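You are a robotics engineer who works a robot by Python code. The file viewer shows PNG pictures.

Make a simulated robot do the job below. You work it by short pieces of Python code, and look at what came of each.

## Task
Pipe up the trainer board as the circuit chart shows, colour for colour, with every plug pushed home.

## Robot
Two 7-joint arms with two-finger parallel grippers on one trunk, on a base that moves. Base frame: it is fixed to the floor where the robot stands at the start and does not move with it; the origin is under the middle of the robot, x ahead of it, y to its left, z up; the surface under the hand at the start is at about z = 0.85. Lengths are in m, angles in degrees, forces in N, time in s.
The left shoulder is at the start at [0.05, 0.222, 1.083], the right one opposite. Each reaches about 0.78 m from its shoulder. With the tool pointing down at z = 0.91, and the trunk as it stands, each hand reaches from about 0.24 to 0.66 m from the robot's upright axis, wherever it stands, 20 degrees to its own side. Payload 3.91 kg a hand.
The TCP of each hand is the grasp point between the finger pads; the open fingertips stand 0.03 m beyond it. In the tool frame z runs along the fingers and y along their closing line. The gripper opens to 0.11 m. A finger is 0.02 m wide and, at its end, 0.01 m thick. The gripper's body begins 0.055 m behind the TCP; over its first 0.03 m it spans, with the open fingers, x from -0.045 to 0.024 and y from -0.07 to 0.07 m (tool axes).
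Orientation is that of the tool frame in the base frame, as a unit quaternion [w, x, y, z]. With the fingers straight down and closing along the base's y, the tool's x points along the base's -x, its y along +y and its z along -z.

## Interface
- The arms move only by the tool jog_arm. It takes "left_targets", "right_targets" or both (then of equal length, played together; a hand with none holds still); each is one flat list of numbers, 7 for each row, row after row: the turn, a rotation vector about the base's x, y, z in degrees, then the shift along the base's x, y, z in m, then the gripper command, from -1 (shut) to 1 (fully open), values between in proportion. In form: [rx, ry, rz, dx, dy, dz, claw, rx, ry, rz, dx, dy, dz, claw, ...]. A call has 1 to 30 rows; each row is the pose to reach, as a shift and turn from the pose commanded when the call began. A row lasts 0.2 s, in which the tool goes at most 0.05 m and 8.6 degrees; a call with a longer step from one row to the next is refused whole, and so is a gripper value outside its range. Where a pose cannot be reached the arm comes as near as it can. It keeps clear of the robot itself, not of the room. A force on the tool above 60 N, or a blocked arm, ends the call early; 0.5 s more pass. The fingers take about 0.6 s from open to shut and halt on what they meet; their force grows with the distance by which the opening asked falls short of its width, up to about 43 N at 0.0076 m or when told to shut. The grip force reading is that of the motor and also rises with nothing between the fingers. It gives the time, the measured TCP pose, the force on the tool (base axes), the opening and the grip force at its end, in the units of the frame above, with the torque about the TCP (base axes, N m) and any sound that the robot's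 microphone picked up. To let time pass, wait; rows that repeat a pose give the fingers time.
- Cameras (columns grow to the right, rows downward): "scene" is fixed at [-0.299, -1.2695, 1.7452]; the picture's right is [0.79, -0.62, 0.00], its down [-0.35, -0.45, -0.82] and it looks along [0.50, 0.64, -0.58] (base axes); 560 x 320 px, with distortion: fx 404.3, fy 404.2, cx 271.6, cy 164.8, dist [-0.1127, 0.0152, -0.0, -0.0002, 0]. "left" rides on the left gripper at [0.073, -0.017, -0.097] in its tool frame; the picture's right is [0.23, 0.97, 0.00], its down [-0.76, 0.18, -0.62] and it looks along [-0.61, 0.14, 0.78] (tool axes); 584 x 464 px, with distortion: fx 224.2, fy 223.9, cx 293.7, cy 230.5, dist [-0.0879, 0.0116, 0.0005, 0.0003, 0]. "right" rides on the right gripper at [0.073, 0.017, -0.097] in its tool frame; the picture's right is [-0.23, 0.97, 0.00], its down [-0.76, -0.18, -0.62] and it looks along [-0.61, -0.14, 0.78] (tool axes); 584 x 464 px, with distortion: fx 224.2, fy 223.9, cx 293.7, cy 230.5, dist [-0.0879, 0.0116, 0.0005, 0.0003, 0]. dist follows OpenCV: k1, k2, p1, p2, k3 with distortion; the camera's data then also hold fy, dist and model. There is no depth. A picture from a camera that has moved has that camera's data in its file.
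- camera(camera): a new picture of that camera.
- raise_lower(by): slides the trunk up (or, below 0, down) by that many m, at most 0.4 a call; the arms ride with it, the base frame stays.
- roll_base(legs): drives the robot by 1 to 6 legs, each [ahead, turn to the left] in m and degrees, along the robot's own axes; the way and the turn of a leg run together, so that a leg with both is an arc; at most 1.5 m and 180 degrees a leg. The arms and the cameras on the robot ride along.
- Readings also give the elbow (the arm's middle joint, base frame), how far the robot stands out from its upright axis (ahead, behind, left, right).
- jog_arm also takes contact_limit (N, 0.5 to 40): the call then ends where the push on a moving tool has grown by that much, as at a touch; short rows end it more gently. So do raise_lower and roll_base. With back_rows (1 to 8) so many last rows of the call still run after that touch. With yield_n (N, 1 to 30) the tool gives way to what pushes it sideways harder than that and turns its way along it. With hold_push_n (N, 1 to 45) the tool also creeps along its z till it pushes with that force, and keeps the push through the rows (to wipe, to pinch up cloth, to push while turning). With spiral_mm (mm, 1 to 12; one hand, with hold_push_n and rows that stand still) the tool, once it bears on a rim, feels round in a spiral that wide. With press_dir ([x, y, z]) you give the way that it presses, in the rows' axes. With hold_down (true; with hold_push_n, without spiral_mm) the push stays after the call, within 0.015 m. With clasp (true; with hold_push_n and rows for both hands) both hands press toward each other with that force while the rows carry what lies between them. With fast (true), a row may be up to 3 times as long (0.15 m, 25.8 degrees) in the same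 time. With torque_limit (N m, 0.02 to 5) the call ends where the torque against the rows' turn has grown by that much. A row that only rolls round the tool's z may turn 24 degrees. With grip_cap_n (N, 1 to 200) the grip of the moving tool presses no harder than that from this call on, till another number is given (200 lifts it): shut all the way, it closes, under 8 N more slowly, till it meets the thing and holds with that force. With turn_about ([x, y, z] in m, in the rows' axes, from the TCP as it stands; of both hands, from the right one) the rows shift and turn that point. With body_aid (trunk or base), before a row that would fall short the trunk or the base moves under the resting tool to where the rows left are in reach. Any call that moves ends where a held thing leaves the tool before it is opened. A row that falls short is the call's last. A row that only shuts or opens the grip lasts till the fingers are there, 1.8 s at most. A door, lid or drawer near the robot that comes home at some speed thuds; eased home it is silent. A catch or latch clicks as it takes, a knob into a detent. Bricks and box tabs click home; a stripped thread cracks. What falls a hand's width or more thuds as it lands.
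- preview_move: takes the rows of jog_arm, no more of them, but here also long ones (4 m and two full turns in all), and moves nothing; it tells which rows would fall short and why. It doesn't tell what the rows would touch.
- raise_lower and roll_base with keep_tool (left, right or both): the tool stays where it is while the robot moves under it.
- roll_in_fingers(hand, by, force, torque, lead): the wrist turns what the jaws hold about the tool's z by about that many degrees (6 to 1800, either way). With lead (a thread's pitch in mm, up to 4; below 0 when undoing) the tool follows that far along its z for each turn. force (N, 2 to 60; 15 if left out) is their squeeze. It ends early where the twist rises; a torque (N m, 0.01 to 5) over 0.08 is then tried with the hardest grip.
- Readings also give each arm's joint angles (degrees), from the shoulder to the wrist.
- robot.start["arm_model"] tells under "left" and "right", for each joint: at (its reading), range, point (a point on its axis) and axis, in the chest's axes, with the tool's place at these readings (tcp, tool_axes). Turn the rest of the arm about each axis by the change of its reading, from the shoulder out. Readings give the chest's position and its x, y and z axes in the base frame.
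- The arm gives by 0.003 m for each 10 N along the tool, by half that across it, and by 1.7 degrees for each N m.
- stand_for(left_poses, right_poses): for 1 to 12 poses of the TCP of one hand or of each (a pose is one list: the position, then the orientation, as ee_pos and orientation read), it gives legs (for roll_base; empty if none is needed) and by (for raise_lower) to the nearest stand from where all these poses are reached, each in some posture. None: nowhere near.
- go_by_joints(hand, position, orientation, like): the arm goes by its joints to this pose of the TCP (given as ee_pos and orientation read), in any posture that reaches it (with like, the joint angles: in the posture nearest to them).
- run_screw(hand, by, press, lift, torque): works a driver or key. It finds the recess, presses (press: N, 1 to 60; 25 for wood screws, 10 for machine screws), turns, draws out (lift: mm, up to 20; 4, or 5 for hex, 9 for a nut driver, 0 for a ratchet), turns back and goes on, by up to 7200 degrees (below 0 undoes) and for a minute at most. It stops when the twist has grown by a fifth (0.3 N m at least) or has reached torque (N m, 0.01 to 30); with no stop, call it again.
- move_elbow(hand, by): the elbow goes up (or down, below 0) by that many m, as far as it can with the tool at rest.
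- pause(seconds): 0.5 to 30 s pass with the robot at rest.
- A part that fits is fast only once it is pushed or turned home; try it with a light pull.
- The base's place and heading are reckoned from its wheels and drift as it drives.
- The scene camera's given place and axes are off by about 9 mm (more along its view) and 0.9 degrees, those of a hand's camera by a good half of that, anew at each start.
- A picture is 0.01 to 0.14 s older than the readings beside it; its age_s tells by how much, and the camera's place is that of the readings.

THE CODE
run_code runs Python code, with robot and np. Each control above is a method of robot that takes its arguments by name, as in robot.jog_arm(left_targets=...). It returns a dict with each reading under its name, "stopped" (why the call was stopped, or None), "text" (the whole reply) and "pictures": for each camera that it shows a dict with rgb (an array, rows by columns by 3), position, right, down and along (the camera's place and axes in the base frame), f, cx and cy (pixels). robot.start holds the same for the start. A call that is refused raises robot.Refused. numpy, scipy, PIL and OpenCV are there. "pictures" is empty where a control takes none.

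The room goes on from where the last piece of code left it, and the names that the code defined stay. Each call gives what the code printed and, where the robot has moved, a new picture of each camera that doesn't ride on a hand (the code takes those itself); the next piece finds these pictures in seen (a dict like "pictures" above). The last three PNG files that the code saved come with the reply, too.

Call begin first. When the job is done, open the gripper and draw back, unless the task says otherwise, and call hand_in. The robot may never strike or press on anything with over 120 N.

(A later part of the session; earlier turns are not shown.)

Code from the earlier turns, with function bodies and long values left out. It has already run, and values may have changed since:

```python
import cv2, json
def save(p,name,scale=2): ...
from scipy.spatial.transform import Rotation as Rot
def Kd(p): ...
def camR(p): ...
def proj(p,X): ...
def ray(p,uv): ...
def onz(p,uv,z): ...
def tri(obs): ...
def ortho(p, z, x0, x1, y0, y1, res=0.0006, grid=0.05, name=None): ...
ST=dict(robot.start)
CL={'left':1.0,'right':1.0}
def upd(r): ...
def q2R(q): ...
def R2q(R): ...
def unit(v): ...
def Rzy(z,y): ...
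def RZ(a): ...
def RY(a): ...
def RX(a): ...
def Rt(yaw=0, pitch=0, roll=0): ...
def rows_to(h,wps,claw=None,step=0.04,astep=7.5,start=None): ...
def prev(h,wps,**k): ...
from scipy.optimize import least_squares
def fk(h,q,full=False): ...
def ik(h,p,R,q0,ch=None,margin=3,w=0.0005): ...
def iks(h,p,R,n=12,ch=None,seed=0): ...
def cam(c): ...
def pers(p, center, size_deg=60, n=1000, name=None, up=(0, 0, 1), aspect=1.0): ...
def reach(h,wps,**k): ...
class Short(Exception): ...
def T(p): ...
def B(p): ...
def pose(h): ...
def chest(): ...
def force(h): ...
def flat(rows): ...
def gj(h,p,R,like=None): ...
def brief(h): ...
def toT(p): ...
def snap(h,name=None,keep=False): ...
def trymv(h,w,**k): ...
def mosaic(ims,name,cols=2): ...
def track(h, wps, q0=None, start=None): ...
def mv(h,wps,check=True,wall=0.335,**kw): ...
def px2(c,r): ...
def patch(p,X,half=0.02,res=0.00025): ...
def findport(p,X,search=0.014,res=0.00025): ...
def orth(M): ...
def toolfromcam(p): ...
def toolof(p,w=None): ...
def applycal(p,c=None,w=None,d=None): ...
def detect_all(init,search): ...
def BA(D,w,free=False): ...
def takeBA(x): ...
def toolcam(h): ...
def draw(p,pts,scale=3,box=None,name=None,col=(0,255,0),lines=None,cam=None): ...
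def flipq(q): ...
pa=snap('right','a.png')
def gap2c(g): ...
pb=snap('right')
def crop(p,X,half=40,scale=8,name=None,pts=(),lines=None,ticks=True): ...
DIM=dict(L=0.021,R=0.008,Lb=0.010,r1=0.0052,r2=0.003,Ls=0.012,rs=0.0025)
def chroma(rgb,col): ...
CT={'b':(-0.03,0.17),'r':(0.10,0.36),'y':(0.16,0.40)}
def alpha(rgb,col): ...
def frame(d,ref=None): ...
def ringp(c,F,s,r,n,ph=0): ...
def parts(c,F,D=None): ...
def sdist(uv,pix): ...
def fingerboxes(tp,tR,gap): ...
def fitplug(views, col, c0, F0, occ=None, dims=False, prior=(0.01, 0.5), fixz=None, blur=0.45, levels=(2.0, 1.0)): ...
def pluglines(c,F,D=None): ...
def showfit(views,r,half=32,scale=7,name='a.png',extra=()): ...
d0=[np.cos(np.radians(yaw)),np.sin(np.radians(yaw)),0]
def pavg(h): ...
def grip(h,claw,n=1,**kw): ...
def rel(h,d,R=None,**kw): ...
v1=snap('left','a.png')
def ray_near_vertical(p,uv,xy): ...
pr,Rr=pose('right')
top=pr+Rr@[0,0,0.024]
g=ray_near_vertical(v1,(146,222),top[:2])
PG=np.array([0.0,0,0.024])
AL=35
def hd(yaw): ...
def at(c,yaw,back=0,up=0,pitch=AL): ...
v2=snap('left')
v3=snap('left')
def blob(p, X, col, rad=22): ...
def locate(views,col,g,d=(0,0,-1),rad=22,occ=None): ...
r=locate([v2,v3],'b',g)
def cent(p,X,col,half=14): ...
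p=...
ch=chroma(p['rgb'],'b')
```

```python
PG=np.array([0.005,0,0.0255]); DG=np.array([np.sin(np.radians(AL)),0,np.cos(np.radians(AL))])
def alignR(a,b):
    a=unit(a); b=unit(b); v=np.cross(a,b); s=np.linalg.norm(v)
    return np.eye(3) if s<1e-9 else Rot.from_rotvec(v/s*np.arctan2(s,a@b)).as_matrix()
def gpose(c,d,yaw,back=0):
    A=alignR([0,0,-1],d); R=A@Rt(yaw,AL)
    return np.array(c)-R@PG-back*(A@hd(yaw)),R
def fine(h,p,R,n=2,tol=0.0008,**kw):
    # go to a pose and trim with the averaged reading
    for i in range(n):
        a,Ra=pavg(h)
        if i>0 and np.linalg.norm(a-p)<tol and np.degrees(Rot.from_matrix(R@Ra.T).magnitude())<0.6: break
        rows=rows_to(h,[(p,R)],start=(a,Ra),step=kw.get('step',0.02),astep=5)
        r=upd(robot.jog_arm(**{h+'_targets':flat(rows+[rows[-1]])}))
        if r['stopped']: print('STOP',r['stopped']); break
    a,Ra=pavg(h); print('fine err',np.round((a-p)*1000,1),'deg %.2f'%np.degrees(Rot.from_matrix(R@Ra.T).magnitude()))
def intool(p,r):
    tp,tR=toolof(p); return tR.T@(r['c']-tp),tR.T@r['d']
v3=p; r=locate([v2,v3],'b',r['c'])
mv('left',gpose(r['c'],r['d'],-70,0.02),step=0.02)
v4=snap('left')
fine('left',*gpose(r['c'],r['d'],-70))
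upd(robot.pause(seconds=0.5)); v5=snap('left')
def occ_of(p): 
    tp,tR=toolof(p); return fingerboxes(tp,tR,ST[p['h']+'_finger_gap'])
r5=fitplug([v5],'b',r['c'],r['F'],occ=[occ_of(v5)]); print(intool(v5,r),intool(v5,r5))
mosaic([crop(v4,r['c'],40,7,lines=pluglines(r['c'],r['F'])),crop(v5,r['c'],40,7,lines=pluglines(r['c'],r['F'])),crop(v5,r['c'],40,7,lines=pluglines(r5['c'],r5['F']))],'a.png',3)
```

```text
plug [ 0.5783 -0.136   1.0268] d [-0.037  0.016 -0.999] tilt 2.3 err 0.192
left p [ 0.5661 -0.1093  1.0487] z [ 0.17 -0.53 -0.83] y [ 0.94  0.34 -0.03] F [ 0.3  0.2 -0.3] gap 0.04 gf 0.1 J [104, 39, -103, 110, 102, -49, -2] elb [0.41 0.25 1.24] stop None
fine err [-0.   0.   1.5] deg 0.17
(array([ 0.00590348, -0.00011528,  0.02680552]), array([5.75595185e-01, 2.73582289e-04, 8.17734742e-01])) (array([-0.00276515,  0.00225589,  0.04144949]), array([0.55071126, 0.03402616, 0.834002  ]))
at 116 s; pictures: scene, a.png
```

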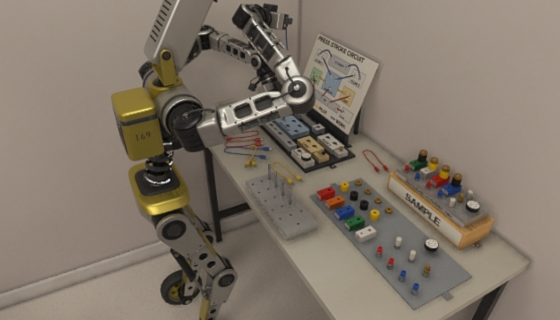

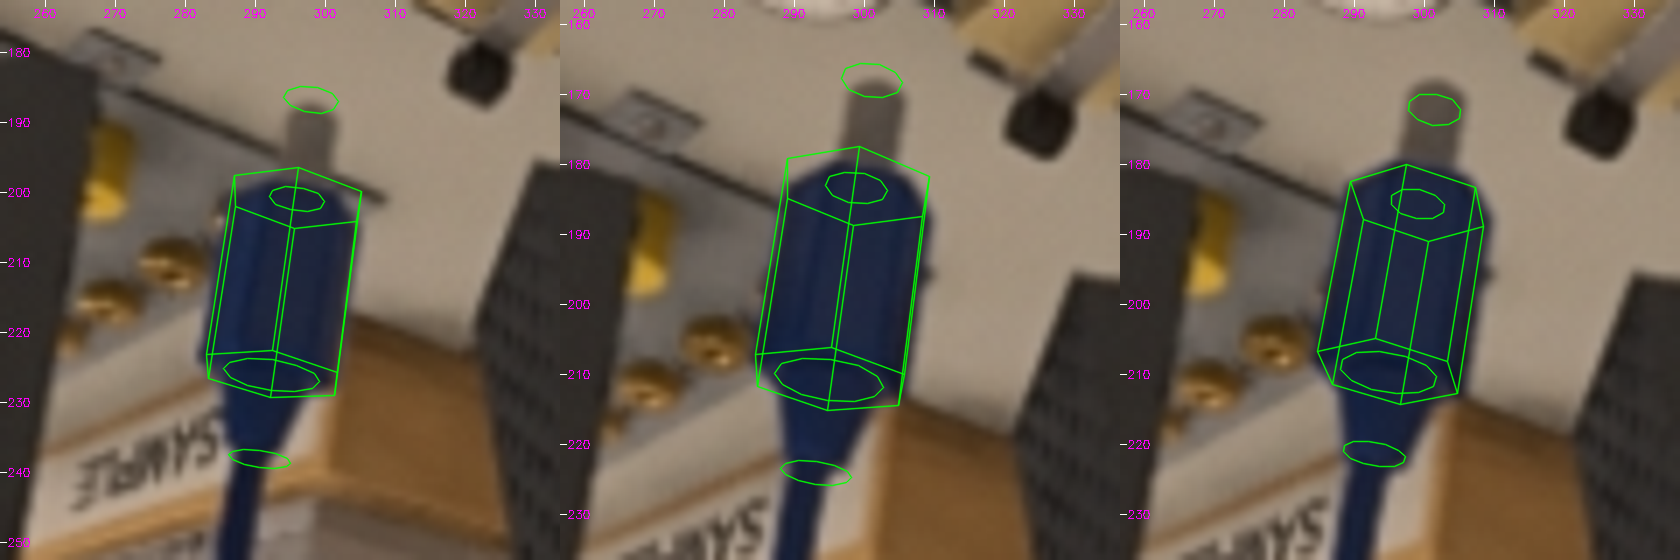

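```python
DIM.update(ch=0.0015,rc=0.0058)
def parts(c,F,D=None):
    D=D or DIM; L=D['L']
    return [np.r_[ringp(c,F,L/2-D['ch'],D['R'],6),ringp(c,F,-L/2,D['R'],6),ringp(c,F,L/2,D['rc'],6)],
            np.r_[ringp(c,F,-L/2,D['r1'],12),ringp(c,F,-L/2-D['Lb'],D['r2'],12)],
            np.r_[ringp(c,F,L/2,D['rs'],10),ringp(c,F,L/2+D['Ls'],D['rs'],10)]]
def pluglines(c,F,D=None):
    B_,C_,S_=parts(c,F,D); cl=lambda Q:np.r_[Q,Q[:1]]
    return [cl(B_[:6]),cl(B_[6:12]),cl(C_[12:]),cl(S_[10:])]+[B_[[i,i+6]] for i in range(6)]
ch=v5['rgb'].astype(float); print('left grey',ch[165:175,270:285].mean((0,1)),'plug',ch[190:205,292:304].mean((0,1)))
ch=pb['rgb'].astype(float); print('right grey',ch[150:160,275:282].mean((0,1)),'plug',ch[165:175,298:304].mean((0,1)))
def alpha(rgb,col):
    f=rgb.astype(np.float32); R,G,Bl=f[...,0],f[...,1],f[...,2]
    if col=='b': m=Bl-0.80*R
    elif col=='r': m=R-1.2*G
    else: m=0.5*(R/1.13+G)-Bl*1.15
    lo,hi=CT[col]; gate=cv2.dilate(np.clip((chroma(rgb,col)-lo)/(hi-lo),0,1),np.ones((3,3),np.uint8))
    ms=cv2.GaussianBlur(m,(0,0),0.6)
    mx=cv2.dilate(ms,cv2.getStructuringElement(cv2.MORPH_ELLIPSE,(5,5)))
    a=np.clip(m/np.maximum(mx,12),0,1)*np.clip(gate*1.5-0.4,0,1)
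    return np.maximum(a,np.clip((chroma(rgb,col)-hi)/0.05,0,1))
import inspect
vs=[v2,v3,v4,v5]
r=fitplug(vs,'b',r['c'],r['F'],occ=[occ_of(p) for p in vs]); print(r['c'],r['d'],r['err'],intool(v5,r))
for L in (0.018,0.019,0.020,0.021):
    for R_ in (0.007,0.0075,0.008):
        DIM.update(L=L,R=R_); q=fitplug(vs,'b',r['c'],r['F'],levels=(1.0,)); q2=fitplug([pa,pb],'b',[0.453,-0.7515,0.857],frame(d0)@RZ(30),levels=(1.0,),fixz=0.8567); print(L,R_,round(q['err'],4),round(q2['err'],4),np.round(q['c'],4))
```

```text
left grey [145.39333333 131.01333333 113.23333333] plug [30.38333333 38.37777778 62.78333333]
right grey [175.58571429 160.9        141.57142857] plug [ 52.18333333  76.91666667 135.68333333]
[ 0.5784165  -0.13641498  1.02649964] [ 0.05207471 -0.08757897 -0.99479553] 0.1498506426571245 (array([ 0.00574605, -0.00013734,  0.02730739]), array([0.46560823, 0.0481176 , 0.88368189]))
0.018 0.007 0.1079 0.1443 [ 0.5781 -0.1359  1.0264]
0.018 0.0075 0.1092 0.1347 [ 0.5783 -0.1362  1.0263]
0.018 0.008 0.1379 0.1345 [ 0.5784 -0.1364  1.0262]
0.019 0.007 0.117 0.1313 [ 0.5782 -0.136   1.0265]
0.019 0.0075 0.1217 0.125 [ 0.5783 -0.1363  1.0264]
0.019 0.008 0.1505 0.1401 [ 0.5785 -0.1365  1.0263]
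0.02 0.007 0.135 0.1265 [ 0.5782 -0.1361  1.0266]
0.02 0.0075 0.141 0.1598 [ 0.5784 -0.1363  1.0265]
0.02 0.008 0.1688 0.217 [ 0.5786 -0.1366  1.0264]
0.021 0.007 0.1568 0.1614 [ 0.5783 -0.1363  1.0268]
0.021 0.0075 0.1639 0.2441 [ 0.5785 -0.1365  1.0266]
0.021 0.008 0.1907 0.3047 [ 0.5787 -0.1368  1.0266]
at 116 s; pictures: none, as the robot has not moved
```

```python
DIM.update(L=0.019,R=0.0074)
def fitplug(views,col,c0,F0,occ=None,prior=(0.01,0.3),fixz=None,blur=0.45,levels=(2.0,1.0),hose=0.014,plane=None):
    c=np.array(c0,float); F=np.array(F0,float); D=DIM; sb=-D['L']/2-D['Lb']
    AA=[alpha(p['rgb'],col) for p in views]
    def model(c,F,ext=0.004):
        P_=parts(c,F,D)[:2]
        P_.append(np.r_[ringp(c,F,sb,0.002,8),ringp(c,F,sb-hose-ext,0.002,8)])
        return P_
    def SD(p,P_,pix): return np.min([sdist(proj(p,Q),pix) for Q in P_],0)
    for lv in levels:
        data=[]
        for i,p in enumerate(views):
            P_=model(c,F,0); uv=proj(p,np.concatenate(P_)); m=3+3*lv
            if (uv<-9e3).any(): continue
            x0,y0=np.maximum(np.floor(uv.min(0)-m).astype(int),0); x1,y1=np.minimum(np.ceil(uv.max(0)+m).astype(int),[p['rgb'].shape[1],p['rgb'].shape[0]])
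            if x1<=x0 or y1<=y0: continue
            X,Y=np.meshgrid(np.arange(x0,x1),np.arange(y0,y1)); pix=np.c_[X.ravel(),Y.ravel()].astype(float); a=AA[i][y0:y1,x0:x1].ravel()
            sd=SD(p,P_,pix); w=(sd<m).astype(float); sb_=sdist(proj(p,P_[0]),pix)
            cut=np.r_[ringp(c,F,sb-hose-0.001,0.008,8),ringp(c,F,sb-hose-0.025,0.012,8)]
            w[(sdist(proj(p,cut),pix)<0)&(sb_>2)]=0
            if 'h' in p: w[pix[:,1]>BODYLINE[p['h']](pix[:,0])-1.5]=0
            if occ and occ[i] is not None:
                for o in occ[i]:
                    u=proj(p,o)
                    if (u>-9e3).all(): w[(sdist(u,pix)<0.8)&(a<0.75)]=0
            k=w>0; data.append((p,pix[k],a[k]))
        def unpack(x): return c+x[:3],F@Rot.from_rotvec(x[3:6]*50).as_matrix()
        def f(x):
            cc,FF=unpack(x); P_=model(cc,FF); res=[]
            for p,pix,a in data: res.append(1/(1+np.exp(np.clip(SD(p,P_,pix)/(blur*lv),-30,30)))-a)
            res.append((cc-c0)/(np.array(prior[0])*np.ones(3))); res.append((FF[:,2]-np.array(F0)[:,2])/prior[1]); res.append(x[5:6]*5)
            if fixz is not None: res.append([(cc[2]-fixz)/0.0002,FF[2,2]/0.03])
            if plane is not None: res.append([((cc-plane[0])@plane[1])/0.0003,(FF[:,2]@plane[1])/0.01])
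            return np.concatenate(res)
        def jac(x):
            f0=f(x); return np.stack([(f(x+np.eye(6)[i]*2e-5)-f0)/2e-5 for i in range(6)],1)
        s=least_squares(f,np.zeros(6),jac=jac,x_scale=0.001,max_nfev=20,loss='soft_l1',f_scale=0.6)
        c,F=unpack(s.x)
    return dict(c=c,F=F,d=F[:,2],err=np.sqrt(np.mean(s.fun**2)))
BODYLINE={'left':lambda x:252+(x-140)*(296-252)/(452-140),'right':lambda x:309+(x-120)*(250-309)/(515-120)}
r=fitplug(vs,'b',r['c'],frame([0,0,-1]),occ=[occ_of(p) for p in vs]); print(r['c'],r['d'],r['err'],intool(v5,r))
fine('left',*gpose(r['c'],r['d'],-70),n=1)
grip('left',gap2c(0.022),1); grip('left',-1,2)
v6=snap('left'); v7=snap('right')
showfit([v3,v5,v6],r,half=40,scale=7)
save(v7,'b.png',1.5)
```

```text
[ 0.57830779 -0.13621065  1.02638823] [ 0.01843457  0.00219862 -0.99982765] 0.14269518802553885 (array([ 0.00599918, -0.00016583,  0.02727433]), array([0.54830801, 0.04756029, 0.83492296]))
fine err [ 0.3  0.  -1.4] deg 0.20
left p [ 0.5746 -0.1265  1.0493] z [ 0.21 -0.54 -0.82] y [0.94 0.34 0.02] F [-0.1 -0.1 -1. ] gap 0.0218 gf 0.1 J [103, 36, -103, 109, 97, -47, 0] elb [0.42 0.24 1.24] stop None
left p [ 0.5744 -0.1268  1.0493] z [ 0.21 -0.54 -0.82] y [0.94 0.34 0.02] F [ 0.2  0.3 -0.5] gap 0.0134 gf 43.0 J [103, 36, -103, 109, 97, -47, 0] elb [0.42 0.24 1.24] stop None
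at 121 s; pictures: scene, a.png, b.png
```

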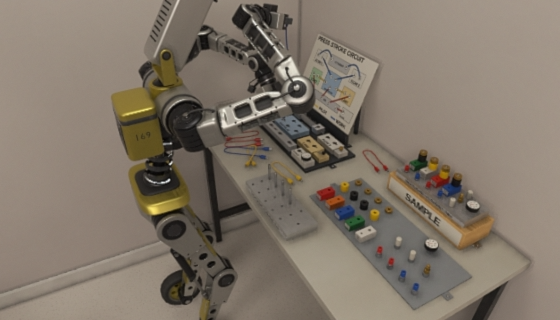

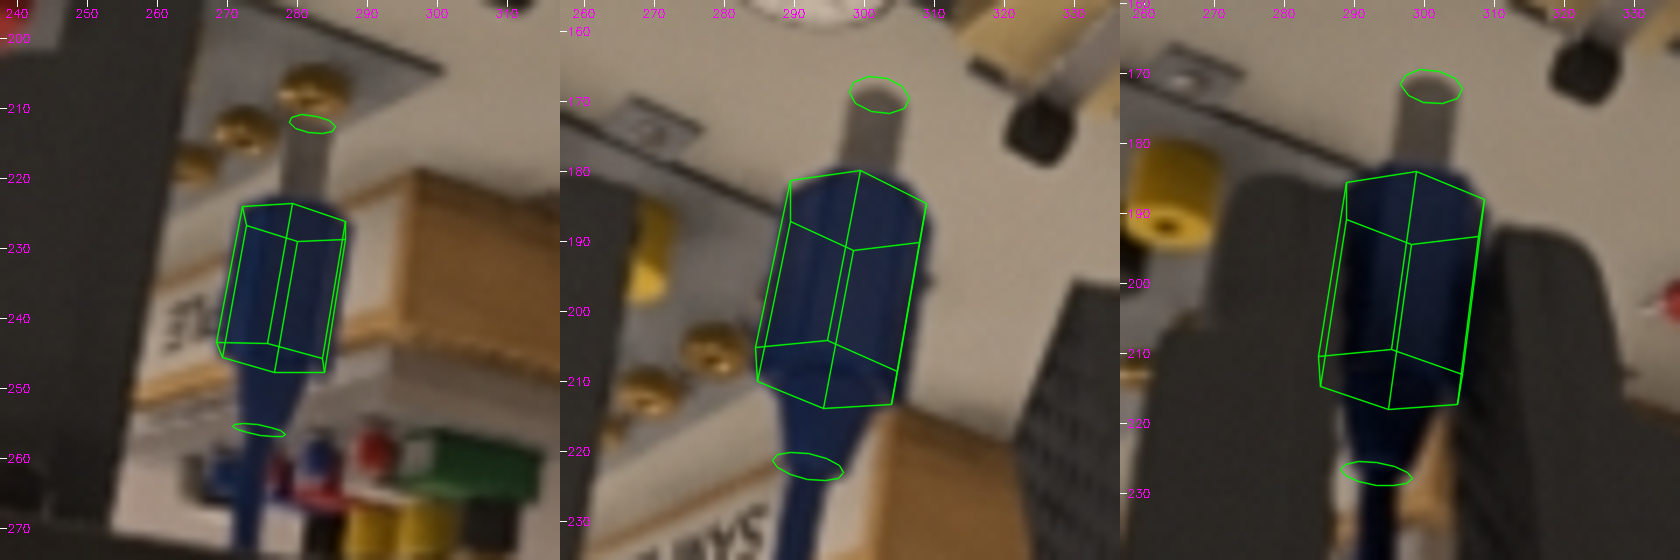

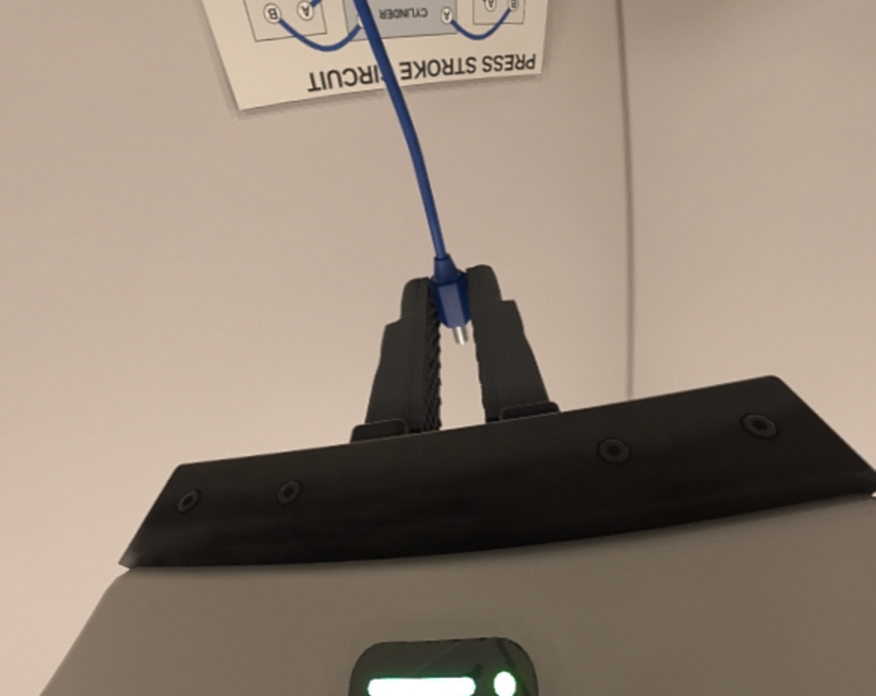

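```python
HOLD={}
def sethold(h,c,d):
    c=np.array(c); d=np.array(d); c[1]=0; d[1]=0; HOLD[h]=(c,unit(d)); print('hold',h,np.round(c,4),'alpha %.1f'%np.degrees(np.arctan2(d[0],d[2])))
sethold('left',*intool(v6,r))
HOLD['right']=(np.array([0,0,0.0245]),np.array([-1.,0,0]))
def plugpos(h):
    p,R=pose(h); return p+R@HOLD[h][0]
def byplug(h,c,R): return np.array(c)-R@HOLD[h][0],R
def rows2(wl,wr,step=0.03,astep=6):
    S={h:pose(h) for h in('left','right')}; cur=dict(S); out={'left':[],'right':[]}
    for a,b in zip(wl,wr):
        tg={'left':a or cur['left'],'right':b or cur['right']}; n=1
        for h in tg:
            n=max(n,int(np.ceil(max(np.linalg.norm(np.array(tg[h][0])-cur[h][0])/step,np.degrees(Rot.from_matrix(tg[h][1]@cur[h][1].T).magnitude())/astep))))
        for h in tg:
            pa_,Ra=cur[h]; pb_,Rb=np.array(tg[h][0],float),tg[h][1]; rv=Rot.from_matrix(Rb@Ra.T).as_rotvec()
            for i in range(1,n+1):
                t=i/n; out[h].append((pa_+(pb_-pa_)*t,Rot.from_rotvec(rv*t).as_matrix()@Ra))
            cur[h]=(pb_,Rb)
    return out,S
def torows(h,ps,s): return [list(Rot.from_matrix(R@s[1].T).as_rotvec(degrees=True))+list(p-s[0])+[CL[h]] for p,R in ps]
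def mv2(wl,wr,step=0.03,astep=6,go=True,wall=0.335,**kw):
    o,S=rows2(wl,wr,step,astep); n=len(o['left'])
    idx=np.unique(np.round(np.linspace(0,n-1,min(n,30))).astype(int))
    t=robot.preview_move(**{h+'_targets':flat(torows(h,[o[h][i] for i in idx],S[h])) for h in o})['text']
    m=max(x[1][3:,1].max() for x in track('left',o['left'][::2]+o['left'][-1:]))
    if 'left' in HOLD and 'right' in HOLD:
        ds=[np.linalg.norm(a[0]+a[1]@HOLD['left'][0]-b[0]-b[1]@HOLD['right'][0]) for a,b in zip(o['left'],o['right'])]
        print('span %.3f..%.3f end %.3f'%(min(ds),max(ds),ds[-1]),end='; ')
    print('rows',n,'left elbow v %.3f'%m)
    if 'every row is in reach' not in t: raise Short(t)
    if m>wall and m>T(ST['left_elbow'])[1]+0.005: raise Short('wall %.3f'%m)
    if not go: return
    for k in range(0,n,30):
        s=S if k==0 else {h:o[h][k-1] for h in o}
        r=upd(robot.jog_arm(**{h+'_targets':flat(torows(h,o[h][k:k+30],s[h])) for h in o},**kw))
        if r['stopped']: break
    brief('left'); brief('right'); return r
wl=[byplug('left',[0.58,-0.11,1.07],Rt(-72,30)),byplug('left',[0.58,-0.08,1.12],Rt(-75,20)),byplug('left',[0.58,-0.06,1.16],Rt(-80,12))]
wr=[byplug('right',[0.61,-0.26,1.32],Rt(-10,62)),byplug('right',[0.60,-0.33,1.19],Rt(-50,32)),byplug('right',[0.57,-0.31,1.05],Rt(-80,5))]
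mv2(wl,wr,go=False)
```

```text
hold left [0.0046 0.     0.0244] alpha 34.9
span 0.251..0.336 end 0.273; rows 23 left elbow v 0.243
at 121 s; pictures: scene
```

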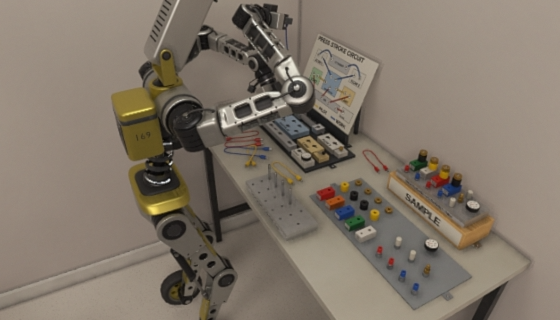

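```python
wr=[byplug('right',[0.61,-0.25,1.31],Rt(-10,62)),byplug('right',[0.60,-0.32,1.19],Rt(-50,32)),byplug('right',[0.57,-0.29,1.05],Rt(-80,5))]
mv2(wl,wr)
mosaic([snap('left')['rgb'],snap('right')['rgb']],'a.png')
crop(snap('scene'),(290,120),80,6,'b.png');
```

```text
span 0.237..0.334 end 0.255; rows 23 left elbow v 0.243
left p [ 0.5783 -0.0596  1.1867] z [ 0.04 -0.2  -0.98] y [0.98 0.18 0.  ] F [ 0.2  0.3 -0.6] gap 0.0133 gf 42.9 J [119, 30, -97, 89, 119, -88, -21] elb [0.41 0.21 1.32] stop None
right p [ 0.5698 -0.2895  1.0715] z [ 0.01 -0.08 -1.  ] y [ 0.99  0.16 -0.01] F [ 0.6 -0.2 -1. ] gap 0.0135 gf 43.1 J [115, 34, -110, 100, 107, -86, 142] elb [ 0.42 -0.52  1.3 ] stop None
at 126 s; pictures: scene, a.png, b.png
```

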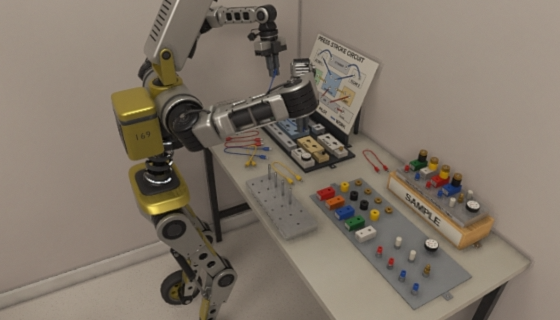

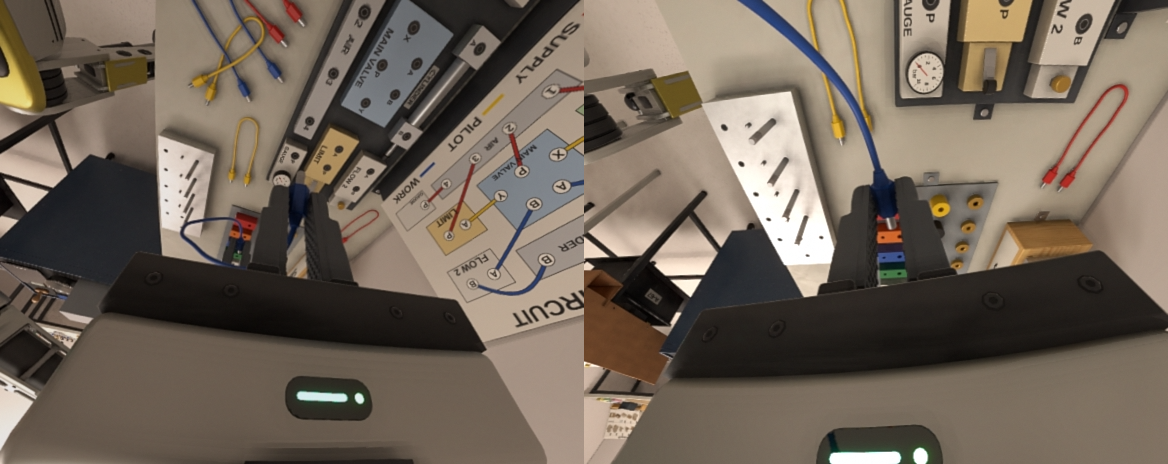

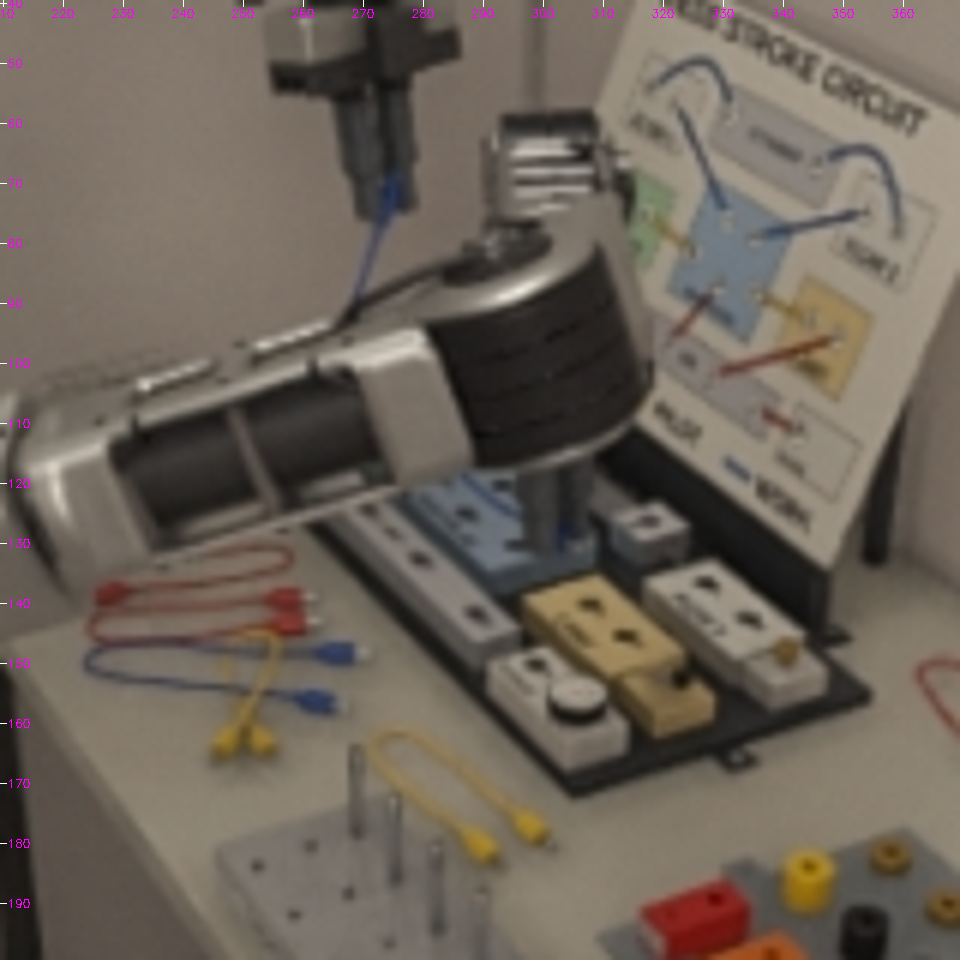

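```python
mv2([byplug('left',[0.58,-0.06,1.19],Rt(-80,10))],[byplug('right',[0.56,-0.24,1.01],Rt(-80,-10))])
grip('right',gap2c(0.04),2); HOLD.pop('right')
mv('right',[([0.56,-0.30,1.07],Rt(-70,0)),([0.56,-0.33,1.07],Rt(0,20)),([0.55,-0.30,1.03],Rt(60,40))])
upd(robot.pause(seconds=2))
v1=snap('right','a.png')
```

```text
span 0.253..0.255 end 0.255; rows 3 left elbow v 0.207
left p [ 0.5811 -0.0619  1.2161] z [ 0.03 -0.18 -0.98] y [ 0.98  0.17 -0.  ] F [ 1.1 -0.  -0.2] gap 0.0133 gf 43.0 J [121, 27, -95, 83, 121, -93, -22] elb [0.41 0.2  1.33] stop None
right p [ 0.5596 -0.2435  1.034 ] z [-0.02  0.17 -0.98] y [0.98 0.18 0.01] F [ 0.2 -0.5  0.4] gap 0.0135 gf 43.0 J [107, 36, -106, 102, 108, -73, 142] elb [ 0.42 -0.52  1.26] stop None
right p [ 0.5602 -0.244   1.0332] z [-0.02  0.17 -0.98] y [0.98 0.18 0.01] F [0.7 0.7 0.3] gap 0.0404 gf 0.1 J [107, 36, -106, 102, 108, -73, 143] elb [ 0.42 -0.52  1.26] stop None
right p [ 0.5524 -0.2979  1.0313] z [ 0.33  0.55 -0.76] y [-0.86  0.51 -0.01] F [-0.5 -0.3 -0.3] gap 0.0404 gf 0.0 J [101, 66, -106, 123, 93, -43, -5] elb [ 0.31 -0.63  1.21] stop None
at 135 s; pictures: scene, a.png
```

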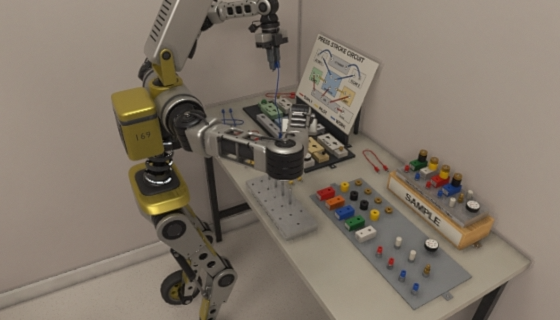

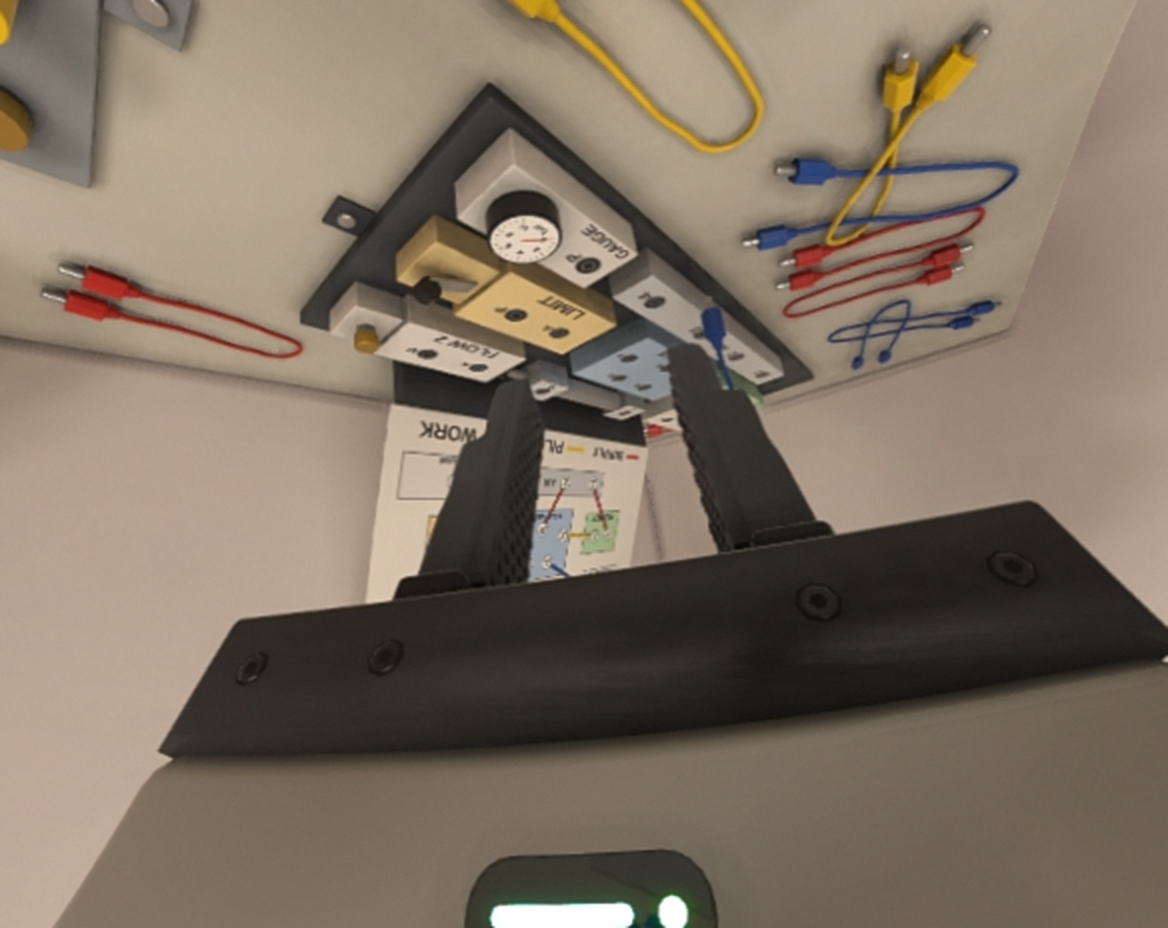

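```python
print(ray_near_vertical(v1,(356,162),[0.585,-0.09]))
mv('left',byplug('left',[0.57,-0.07,1.27],Rt(-80,22)),step=0.02)
mv('right',([0.57,-0.24,1.20],Rt(65,70)))
upd(robot.pause(seconds=1))
v=snap('right','a.png')
```

```text
[ 0.58810654 -0.09107795  0.90914302]
left p [ 0.5701 -0.0632  1.2916] z [ 0.07 -0.37 -0.93] y [0.99 0.17 0.  ] F [-0.9 -0.7  0.2] gap 0.0133 gf 42.9 J [126, 30, -90, 79, 128, -93, -24] elb [0.39 0.21 1.35] stop None
right p [ 0.5686 -0.2405  1.1984] z [ 0.39  0.85 -0.34] y [-0.91  0.42 -0.  ] F [0.4 0.6 0.1] gap 0.0404 gf 0.1 J [104, 65, -91, 120, 119, -28, -19] elb [ 0.32 -0.63  1.22] stop None
at 139 s; pictures: scene, a.png
```

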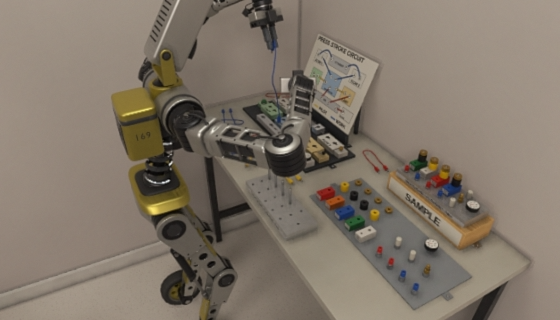

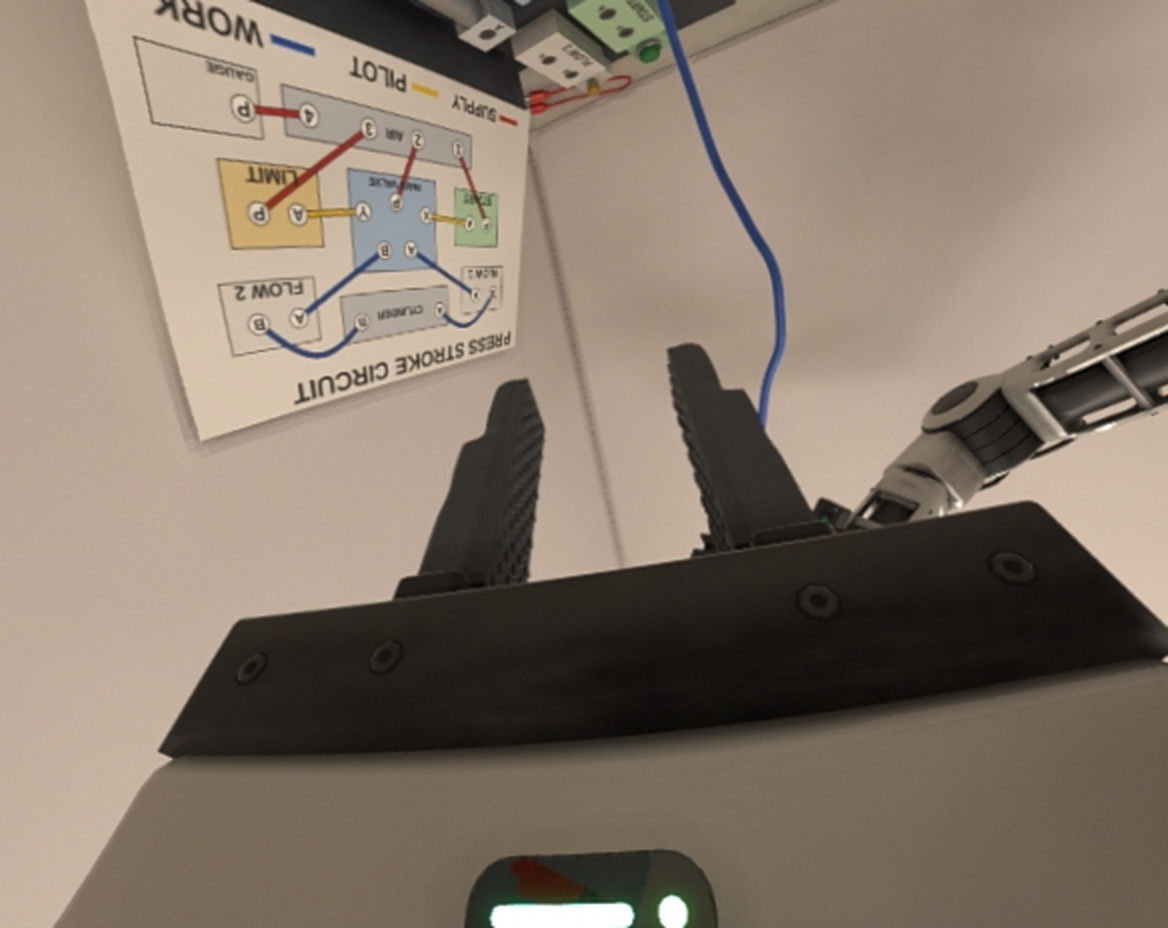

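```python
CL['right']=1.0
mv('right',([0.50,-0.17,1.27],Rt(45,85)))
v=snap('right')
pers(v,plugpos('left')+[0,0,0.0],60,800,'a.png')
crop(snap('left'),(297,215),70,5,'b.png');
```

```text
right p [ 0.4991 -0.1711  1.2717] z [ 0.7   0.71 -0.09] y [-0.71  0.71  0.  ] F [-0.5 -0.7  0.4] gap 0.1098 gf 0.1 J [107, 53, -80, 144, 37, -50, 78] elb [ 0.37 -0.59  1.25] stop None
at 140 s; pictures: scene, a.png, b.png
```

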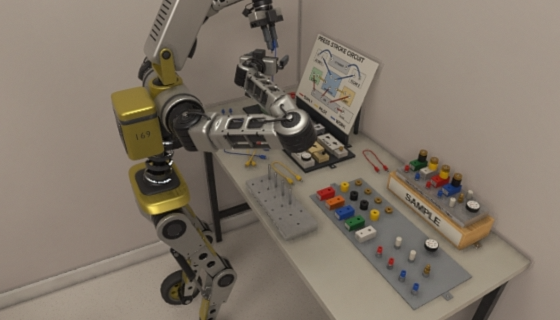

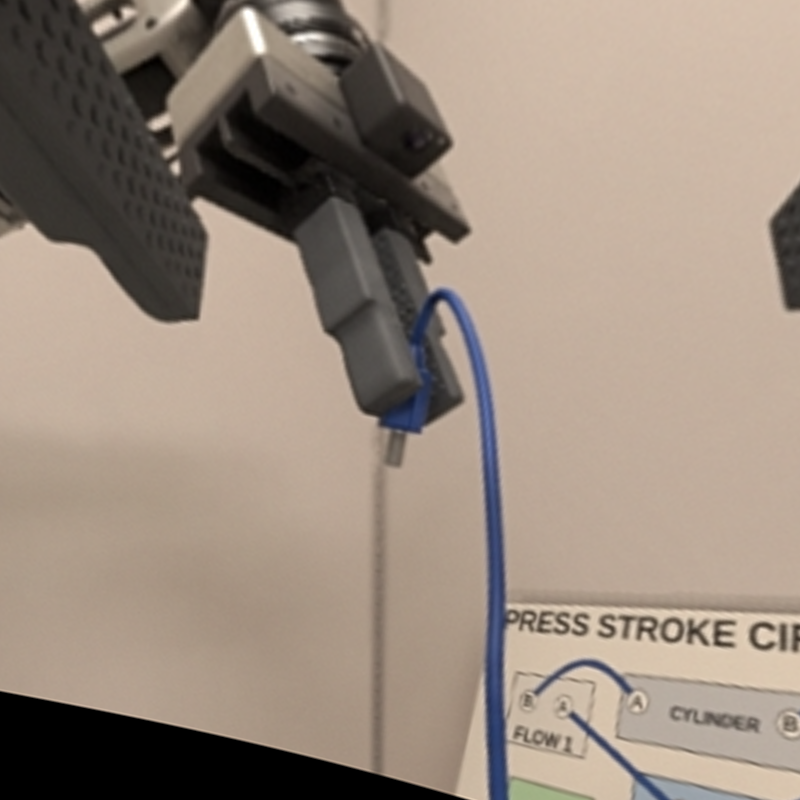

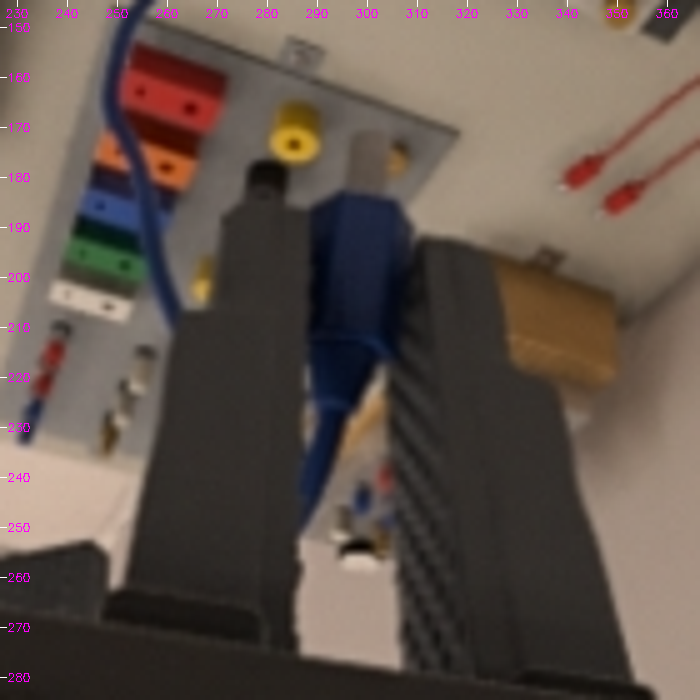

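```python
g=plugpos('left')+[-0.005,-0.035,-0.285]
CL['right']=gap2c(0.04)
mv('right',[([0.50,-0.22,1.15],Rt(45,60)),at(g,5,0.08,0.01,40)]); upd(robot.pause(seconds=2)); v2=snap('right')
mv('right',[at(g,35,0.10,0.01),at(g,65,0.08,0.01)]); upd(robot.pause(seconds=0.5)); v3=snap('right')
mosaic([draw(v2,[g],1.4),draw(v3,[g],1.4)],'a.png')
```

```text
Traceback (most recent call last):
  File "code40", line 4, in <module>
    mv('right',[([0.50,-0.22,1.15],Rt(45,60)),at(g,5,0.08,0.01,40)]); upd(robot.pause(seconds=2)); v2=snap('right')
    ~~^^^^^^^^^^^^^^^^^^^^^^^^^^^^^^^^^^^^^^^^^^^^^^^^^^^^^^^^^^^^^^
  File "code14", line 21, in mv
    if not ok: raise Short(t)
               ^^^^^^^^^^^^^^
Short: right hand would fall short: row 2, 3, 4, 5, 6, 7, 8, 9 (row 2: joint 4 at its end (1 is at the shoulder); short by 0.034 m and 6.0 degrees; another posture of the arm reaches the last pose; with body_aid the robot looks for a place from which the rows are in reach)
at 140 s; pictures: scene
```

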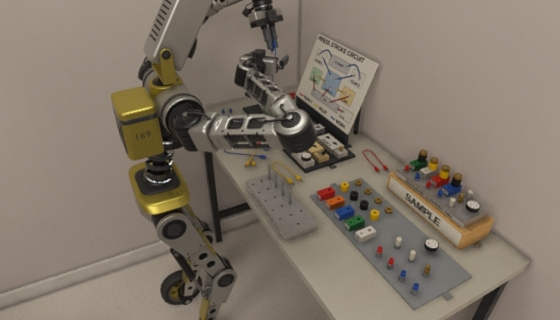

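```python
mv('right',[([0.55,-0.21,1.24],Rt(55,70)),([0.56,-0.22,1.10],Rt(60,45)),at(g,35,0.10,0.01),at(g,5,0.08,0.01,38)]); upd(robot.pause(seconds=1)); v2=snap('right')
mv('right',[at(g,35,0.10,0.01),at(g,65,0.08,0.01)]); upd(robot.pause(seconds=0.5)); v3=snap('right')
mosaic([draw(v2,[g],1.4),draw(v3,[g],1.4)],'a.png')
```

```text
right p [ 0.4755 -0.1094  1.0149] z [ 0.61  0.05 -0.79] y [-0.08  1.   -0.  ] F [-0.1  0.3  0.1] gap 0.0397 gf 0.0 J [100, 5, -102, 124, 57, -92, 117] elb [ 0.47 -0.37  1.24] stop None
right p [ 0.5263 -0.1865  1.0164] z [ 0.25  0.52 -0.82] y [-0.9   0.43  0.  ] F [-0.   0.1 -0.1] gap 0.0397 gf 0.0 J [107, 42, -114, 123, 82, -39, 21] elb [ 0.41 -0.55  1.26] stop None
at 148 s; pictures: scene, a.png
```

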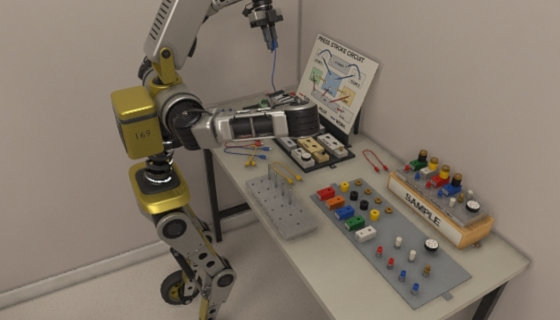

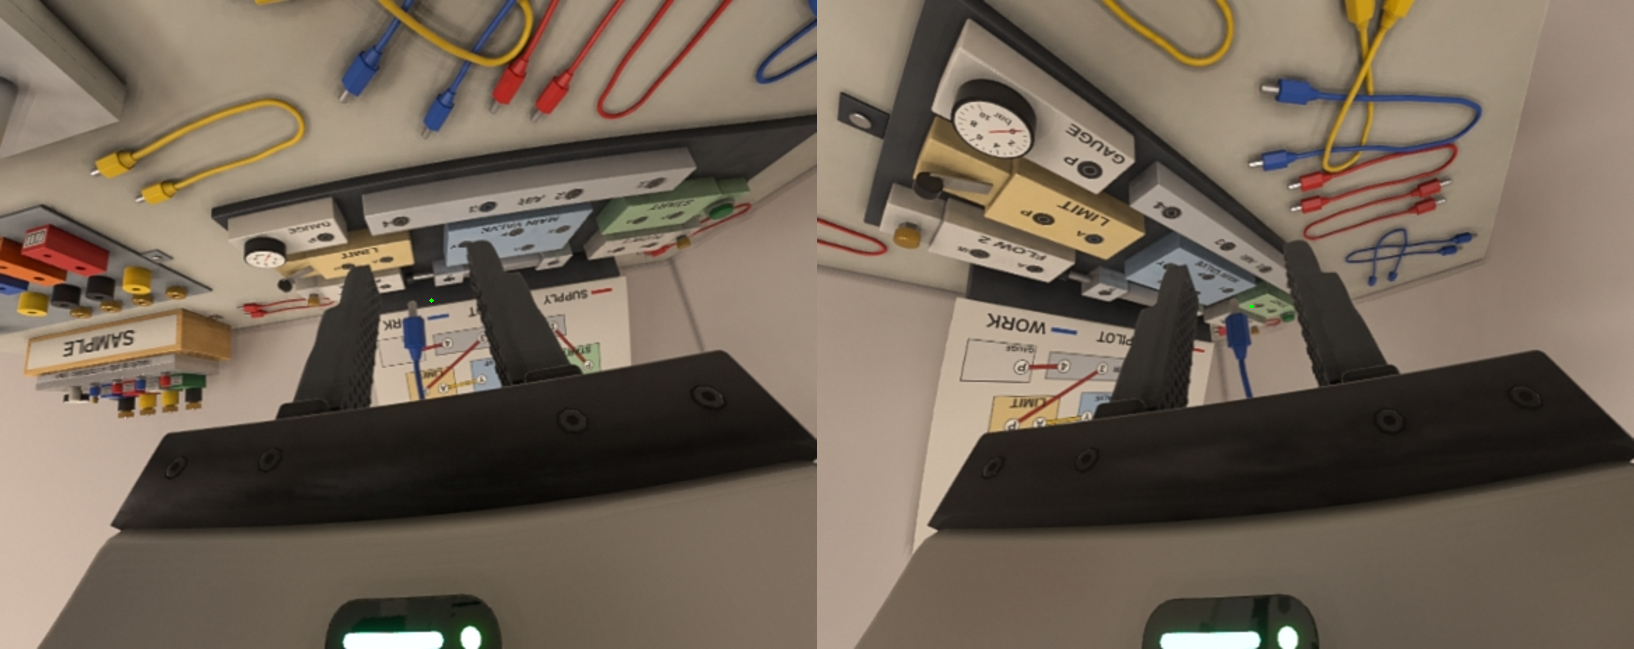

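```python
r=locate([v2,v3],'b',g,rad=35)
def approach(h,r,yaw,views,col):
    mv(h,gpose(r['c'],r['d'],yaw,0.03),step=0.02,quiet=True)
    fine(h,*gpose(r['c'],r['d'],yaw),n=1)
    upd(robot.pause(seconds=0.5)); v=snap(h)
    vs=views+[v]
    r2=fitplug(vs,col,r['c'],r['F'],occ=[None]*len(views)+[occ_of(v)])
    print('moved',np.round((r2['c']-r['c'])*1000,1),'d',np.round(r2['d'],3),'err %.3f'%r2['err'],'in tool',np.round(intool(v,r2),4).tolist())
    return r2,vs
r,vs=approach('right',r,65,[v2,v3],'b')
showfit(vs,r,half=36,scale=7)
```

```text
plug [ 0.5702 -0.1176  1.0003] d [ 0.024  0.053 -0.998] tilt 3.3 err 0.099
fine err [ 0.2 -1.1  0.9] deg 0.28
moved [-0.   0.   0.1] d [ 0.03   0.055 -0.998] err 0.107 in tool [[0.0047, 0.0008, 0.0269], [0.5755, -0.0039, 0.8178]]
at 150 s; pictures: scene, a.png
```

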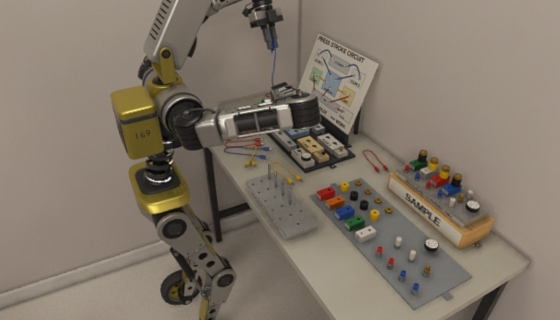

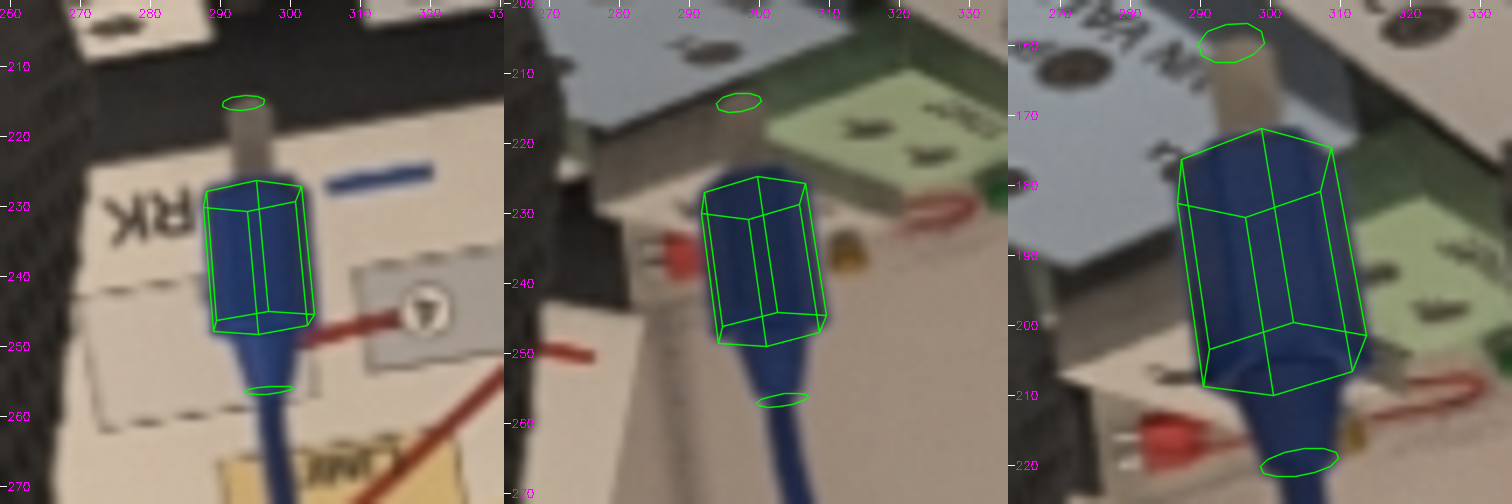

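```python
def close_on(h,r,yaw,col,name='a.png'):
    a,Ra=pavg(h); p,R=gpose(r['c'],r['d'],yaw)
    if np.linalg.norm(a-p)>0.0012: fine(h,p,R,n=1)
    v0=snap(h)
    CL[h]=gap2c(0.022); upd(robot.jog_arm(**{h+'_targets':[0,0,0,0,0,0,CL[h]]})); grip(h,-1,2)
    v=snap(h); a=intool(v0,r); b=intool(v,r)
    sethold(h,(a[0]+b[0])/2,(a[1]+b[1])/2)
    return holdview(h,v)
def holdview(h,v=None,half=42,scale=6):
    v=v or snap(h); c,d=HOLD[h]; tc=toolcam(h); F=frame(d,[0,1,0])@RZ(30)
    u=proj(tc,c)[0]; x0,y0=int(u[0])-half,int(u[1])-half
    return draw(v,[],scale,(x0,y0,x0+2*half,y0+2*half),lines=pluglines(c,F),cam=tc)
im=close_on('right',r,65,'b')
mosaic([holdview('left'),im],'a.png')
def ipose(h,c,yaw):
    d=HOLD[h][1]; al=np.degrees(np.arctan2(d[0],d[2])); return byplug(h,c,Rt(yaw,al))
wl=[ipose('left',[0.59,-0.01,1.19],-65),ipose('left',[0.62,-0.02,1.09],-45),ipose('left',[0.72,-0.04,1.06],-25),ipose('left',[0.80,-0.045,1.04],-20)]
wr=[ipose('right',[0.58,-0.19,1.04],55),ipose('right',[0.62,-0.22,1.09],45),ipose('right',[0.72,-0.23,1.06],25),ipose('right',[0.80,-0.23,1.04],20)]
mv2(wl,wr,go=False)
```

```text
fine err [-1.5  0.9 -1. ] deg 0.37
right p [ 0.5636 -0.127   1.0221] z [ 0.27  0.56 -0.78] y [-0.91  0.42 -0.01] F [ 0.2 -0.5 -0.6] gap 0.0131 gf 42.8 J [103, 31, -110, 112, 82, -37, 22] elb [ 0.44 -0.5   1.25] stop None
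hold right [0.0044 0.     0.0244] alpha 35.0
span 0.185..0.251 end 0.185; rows 15 left elbow v 0.301
at 152 s; pictures: scene, a.png
```

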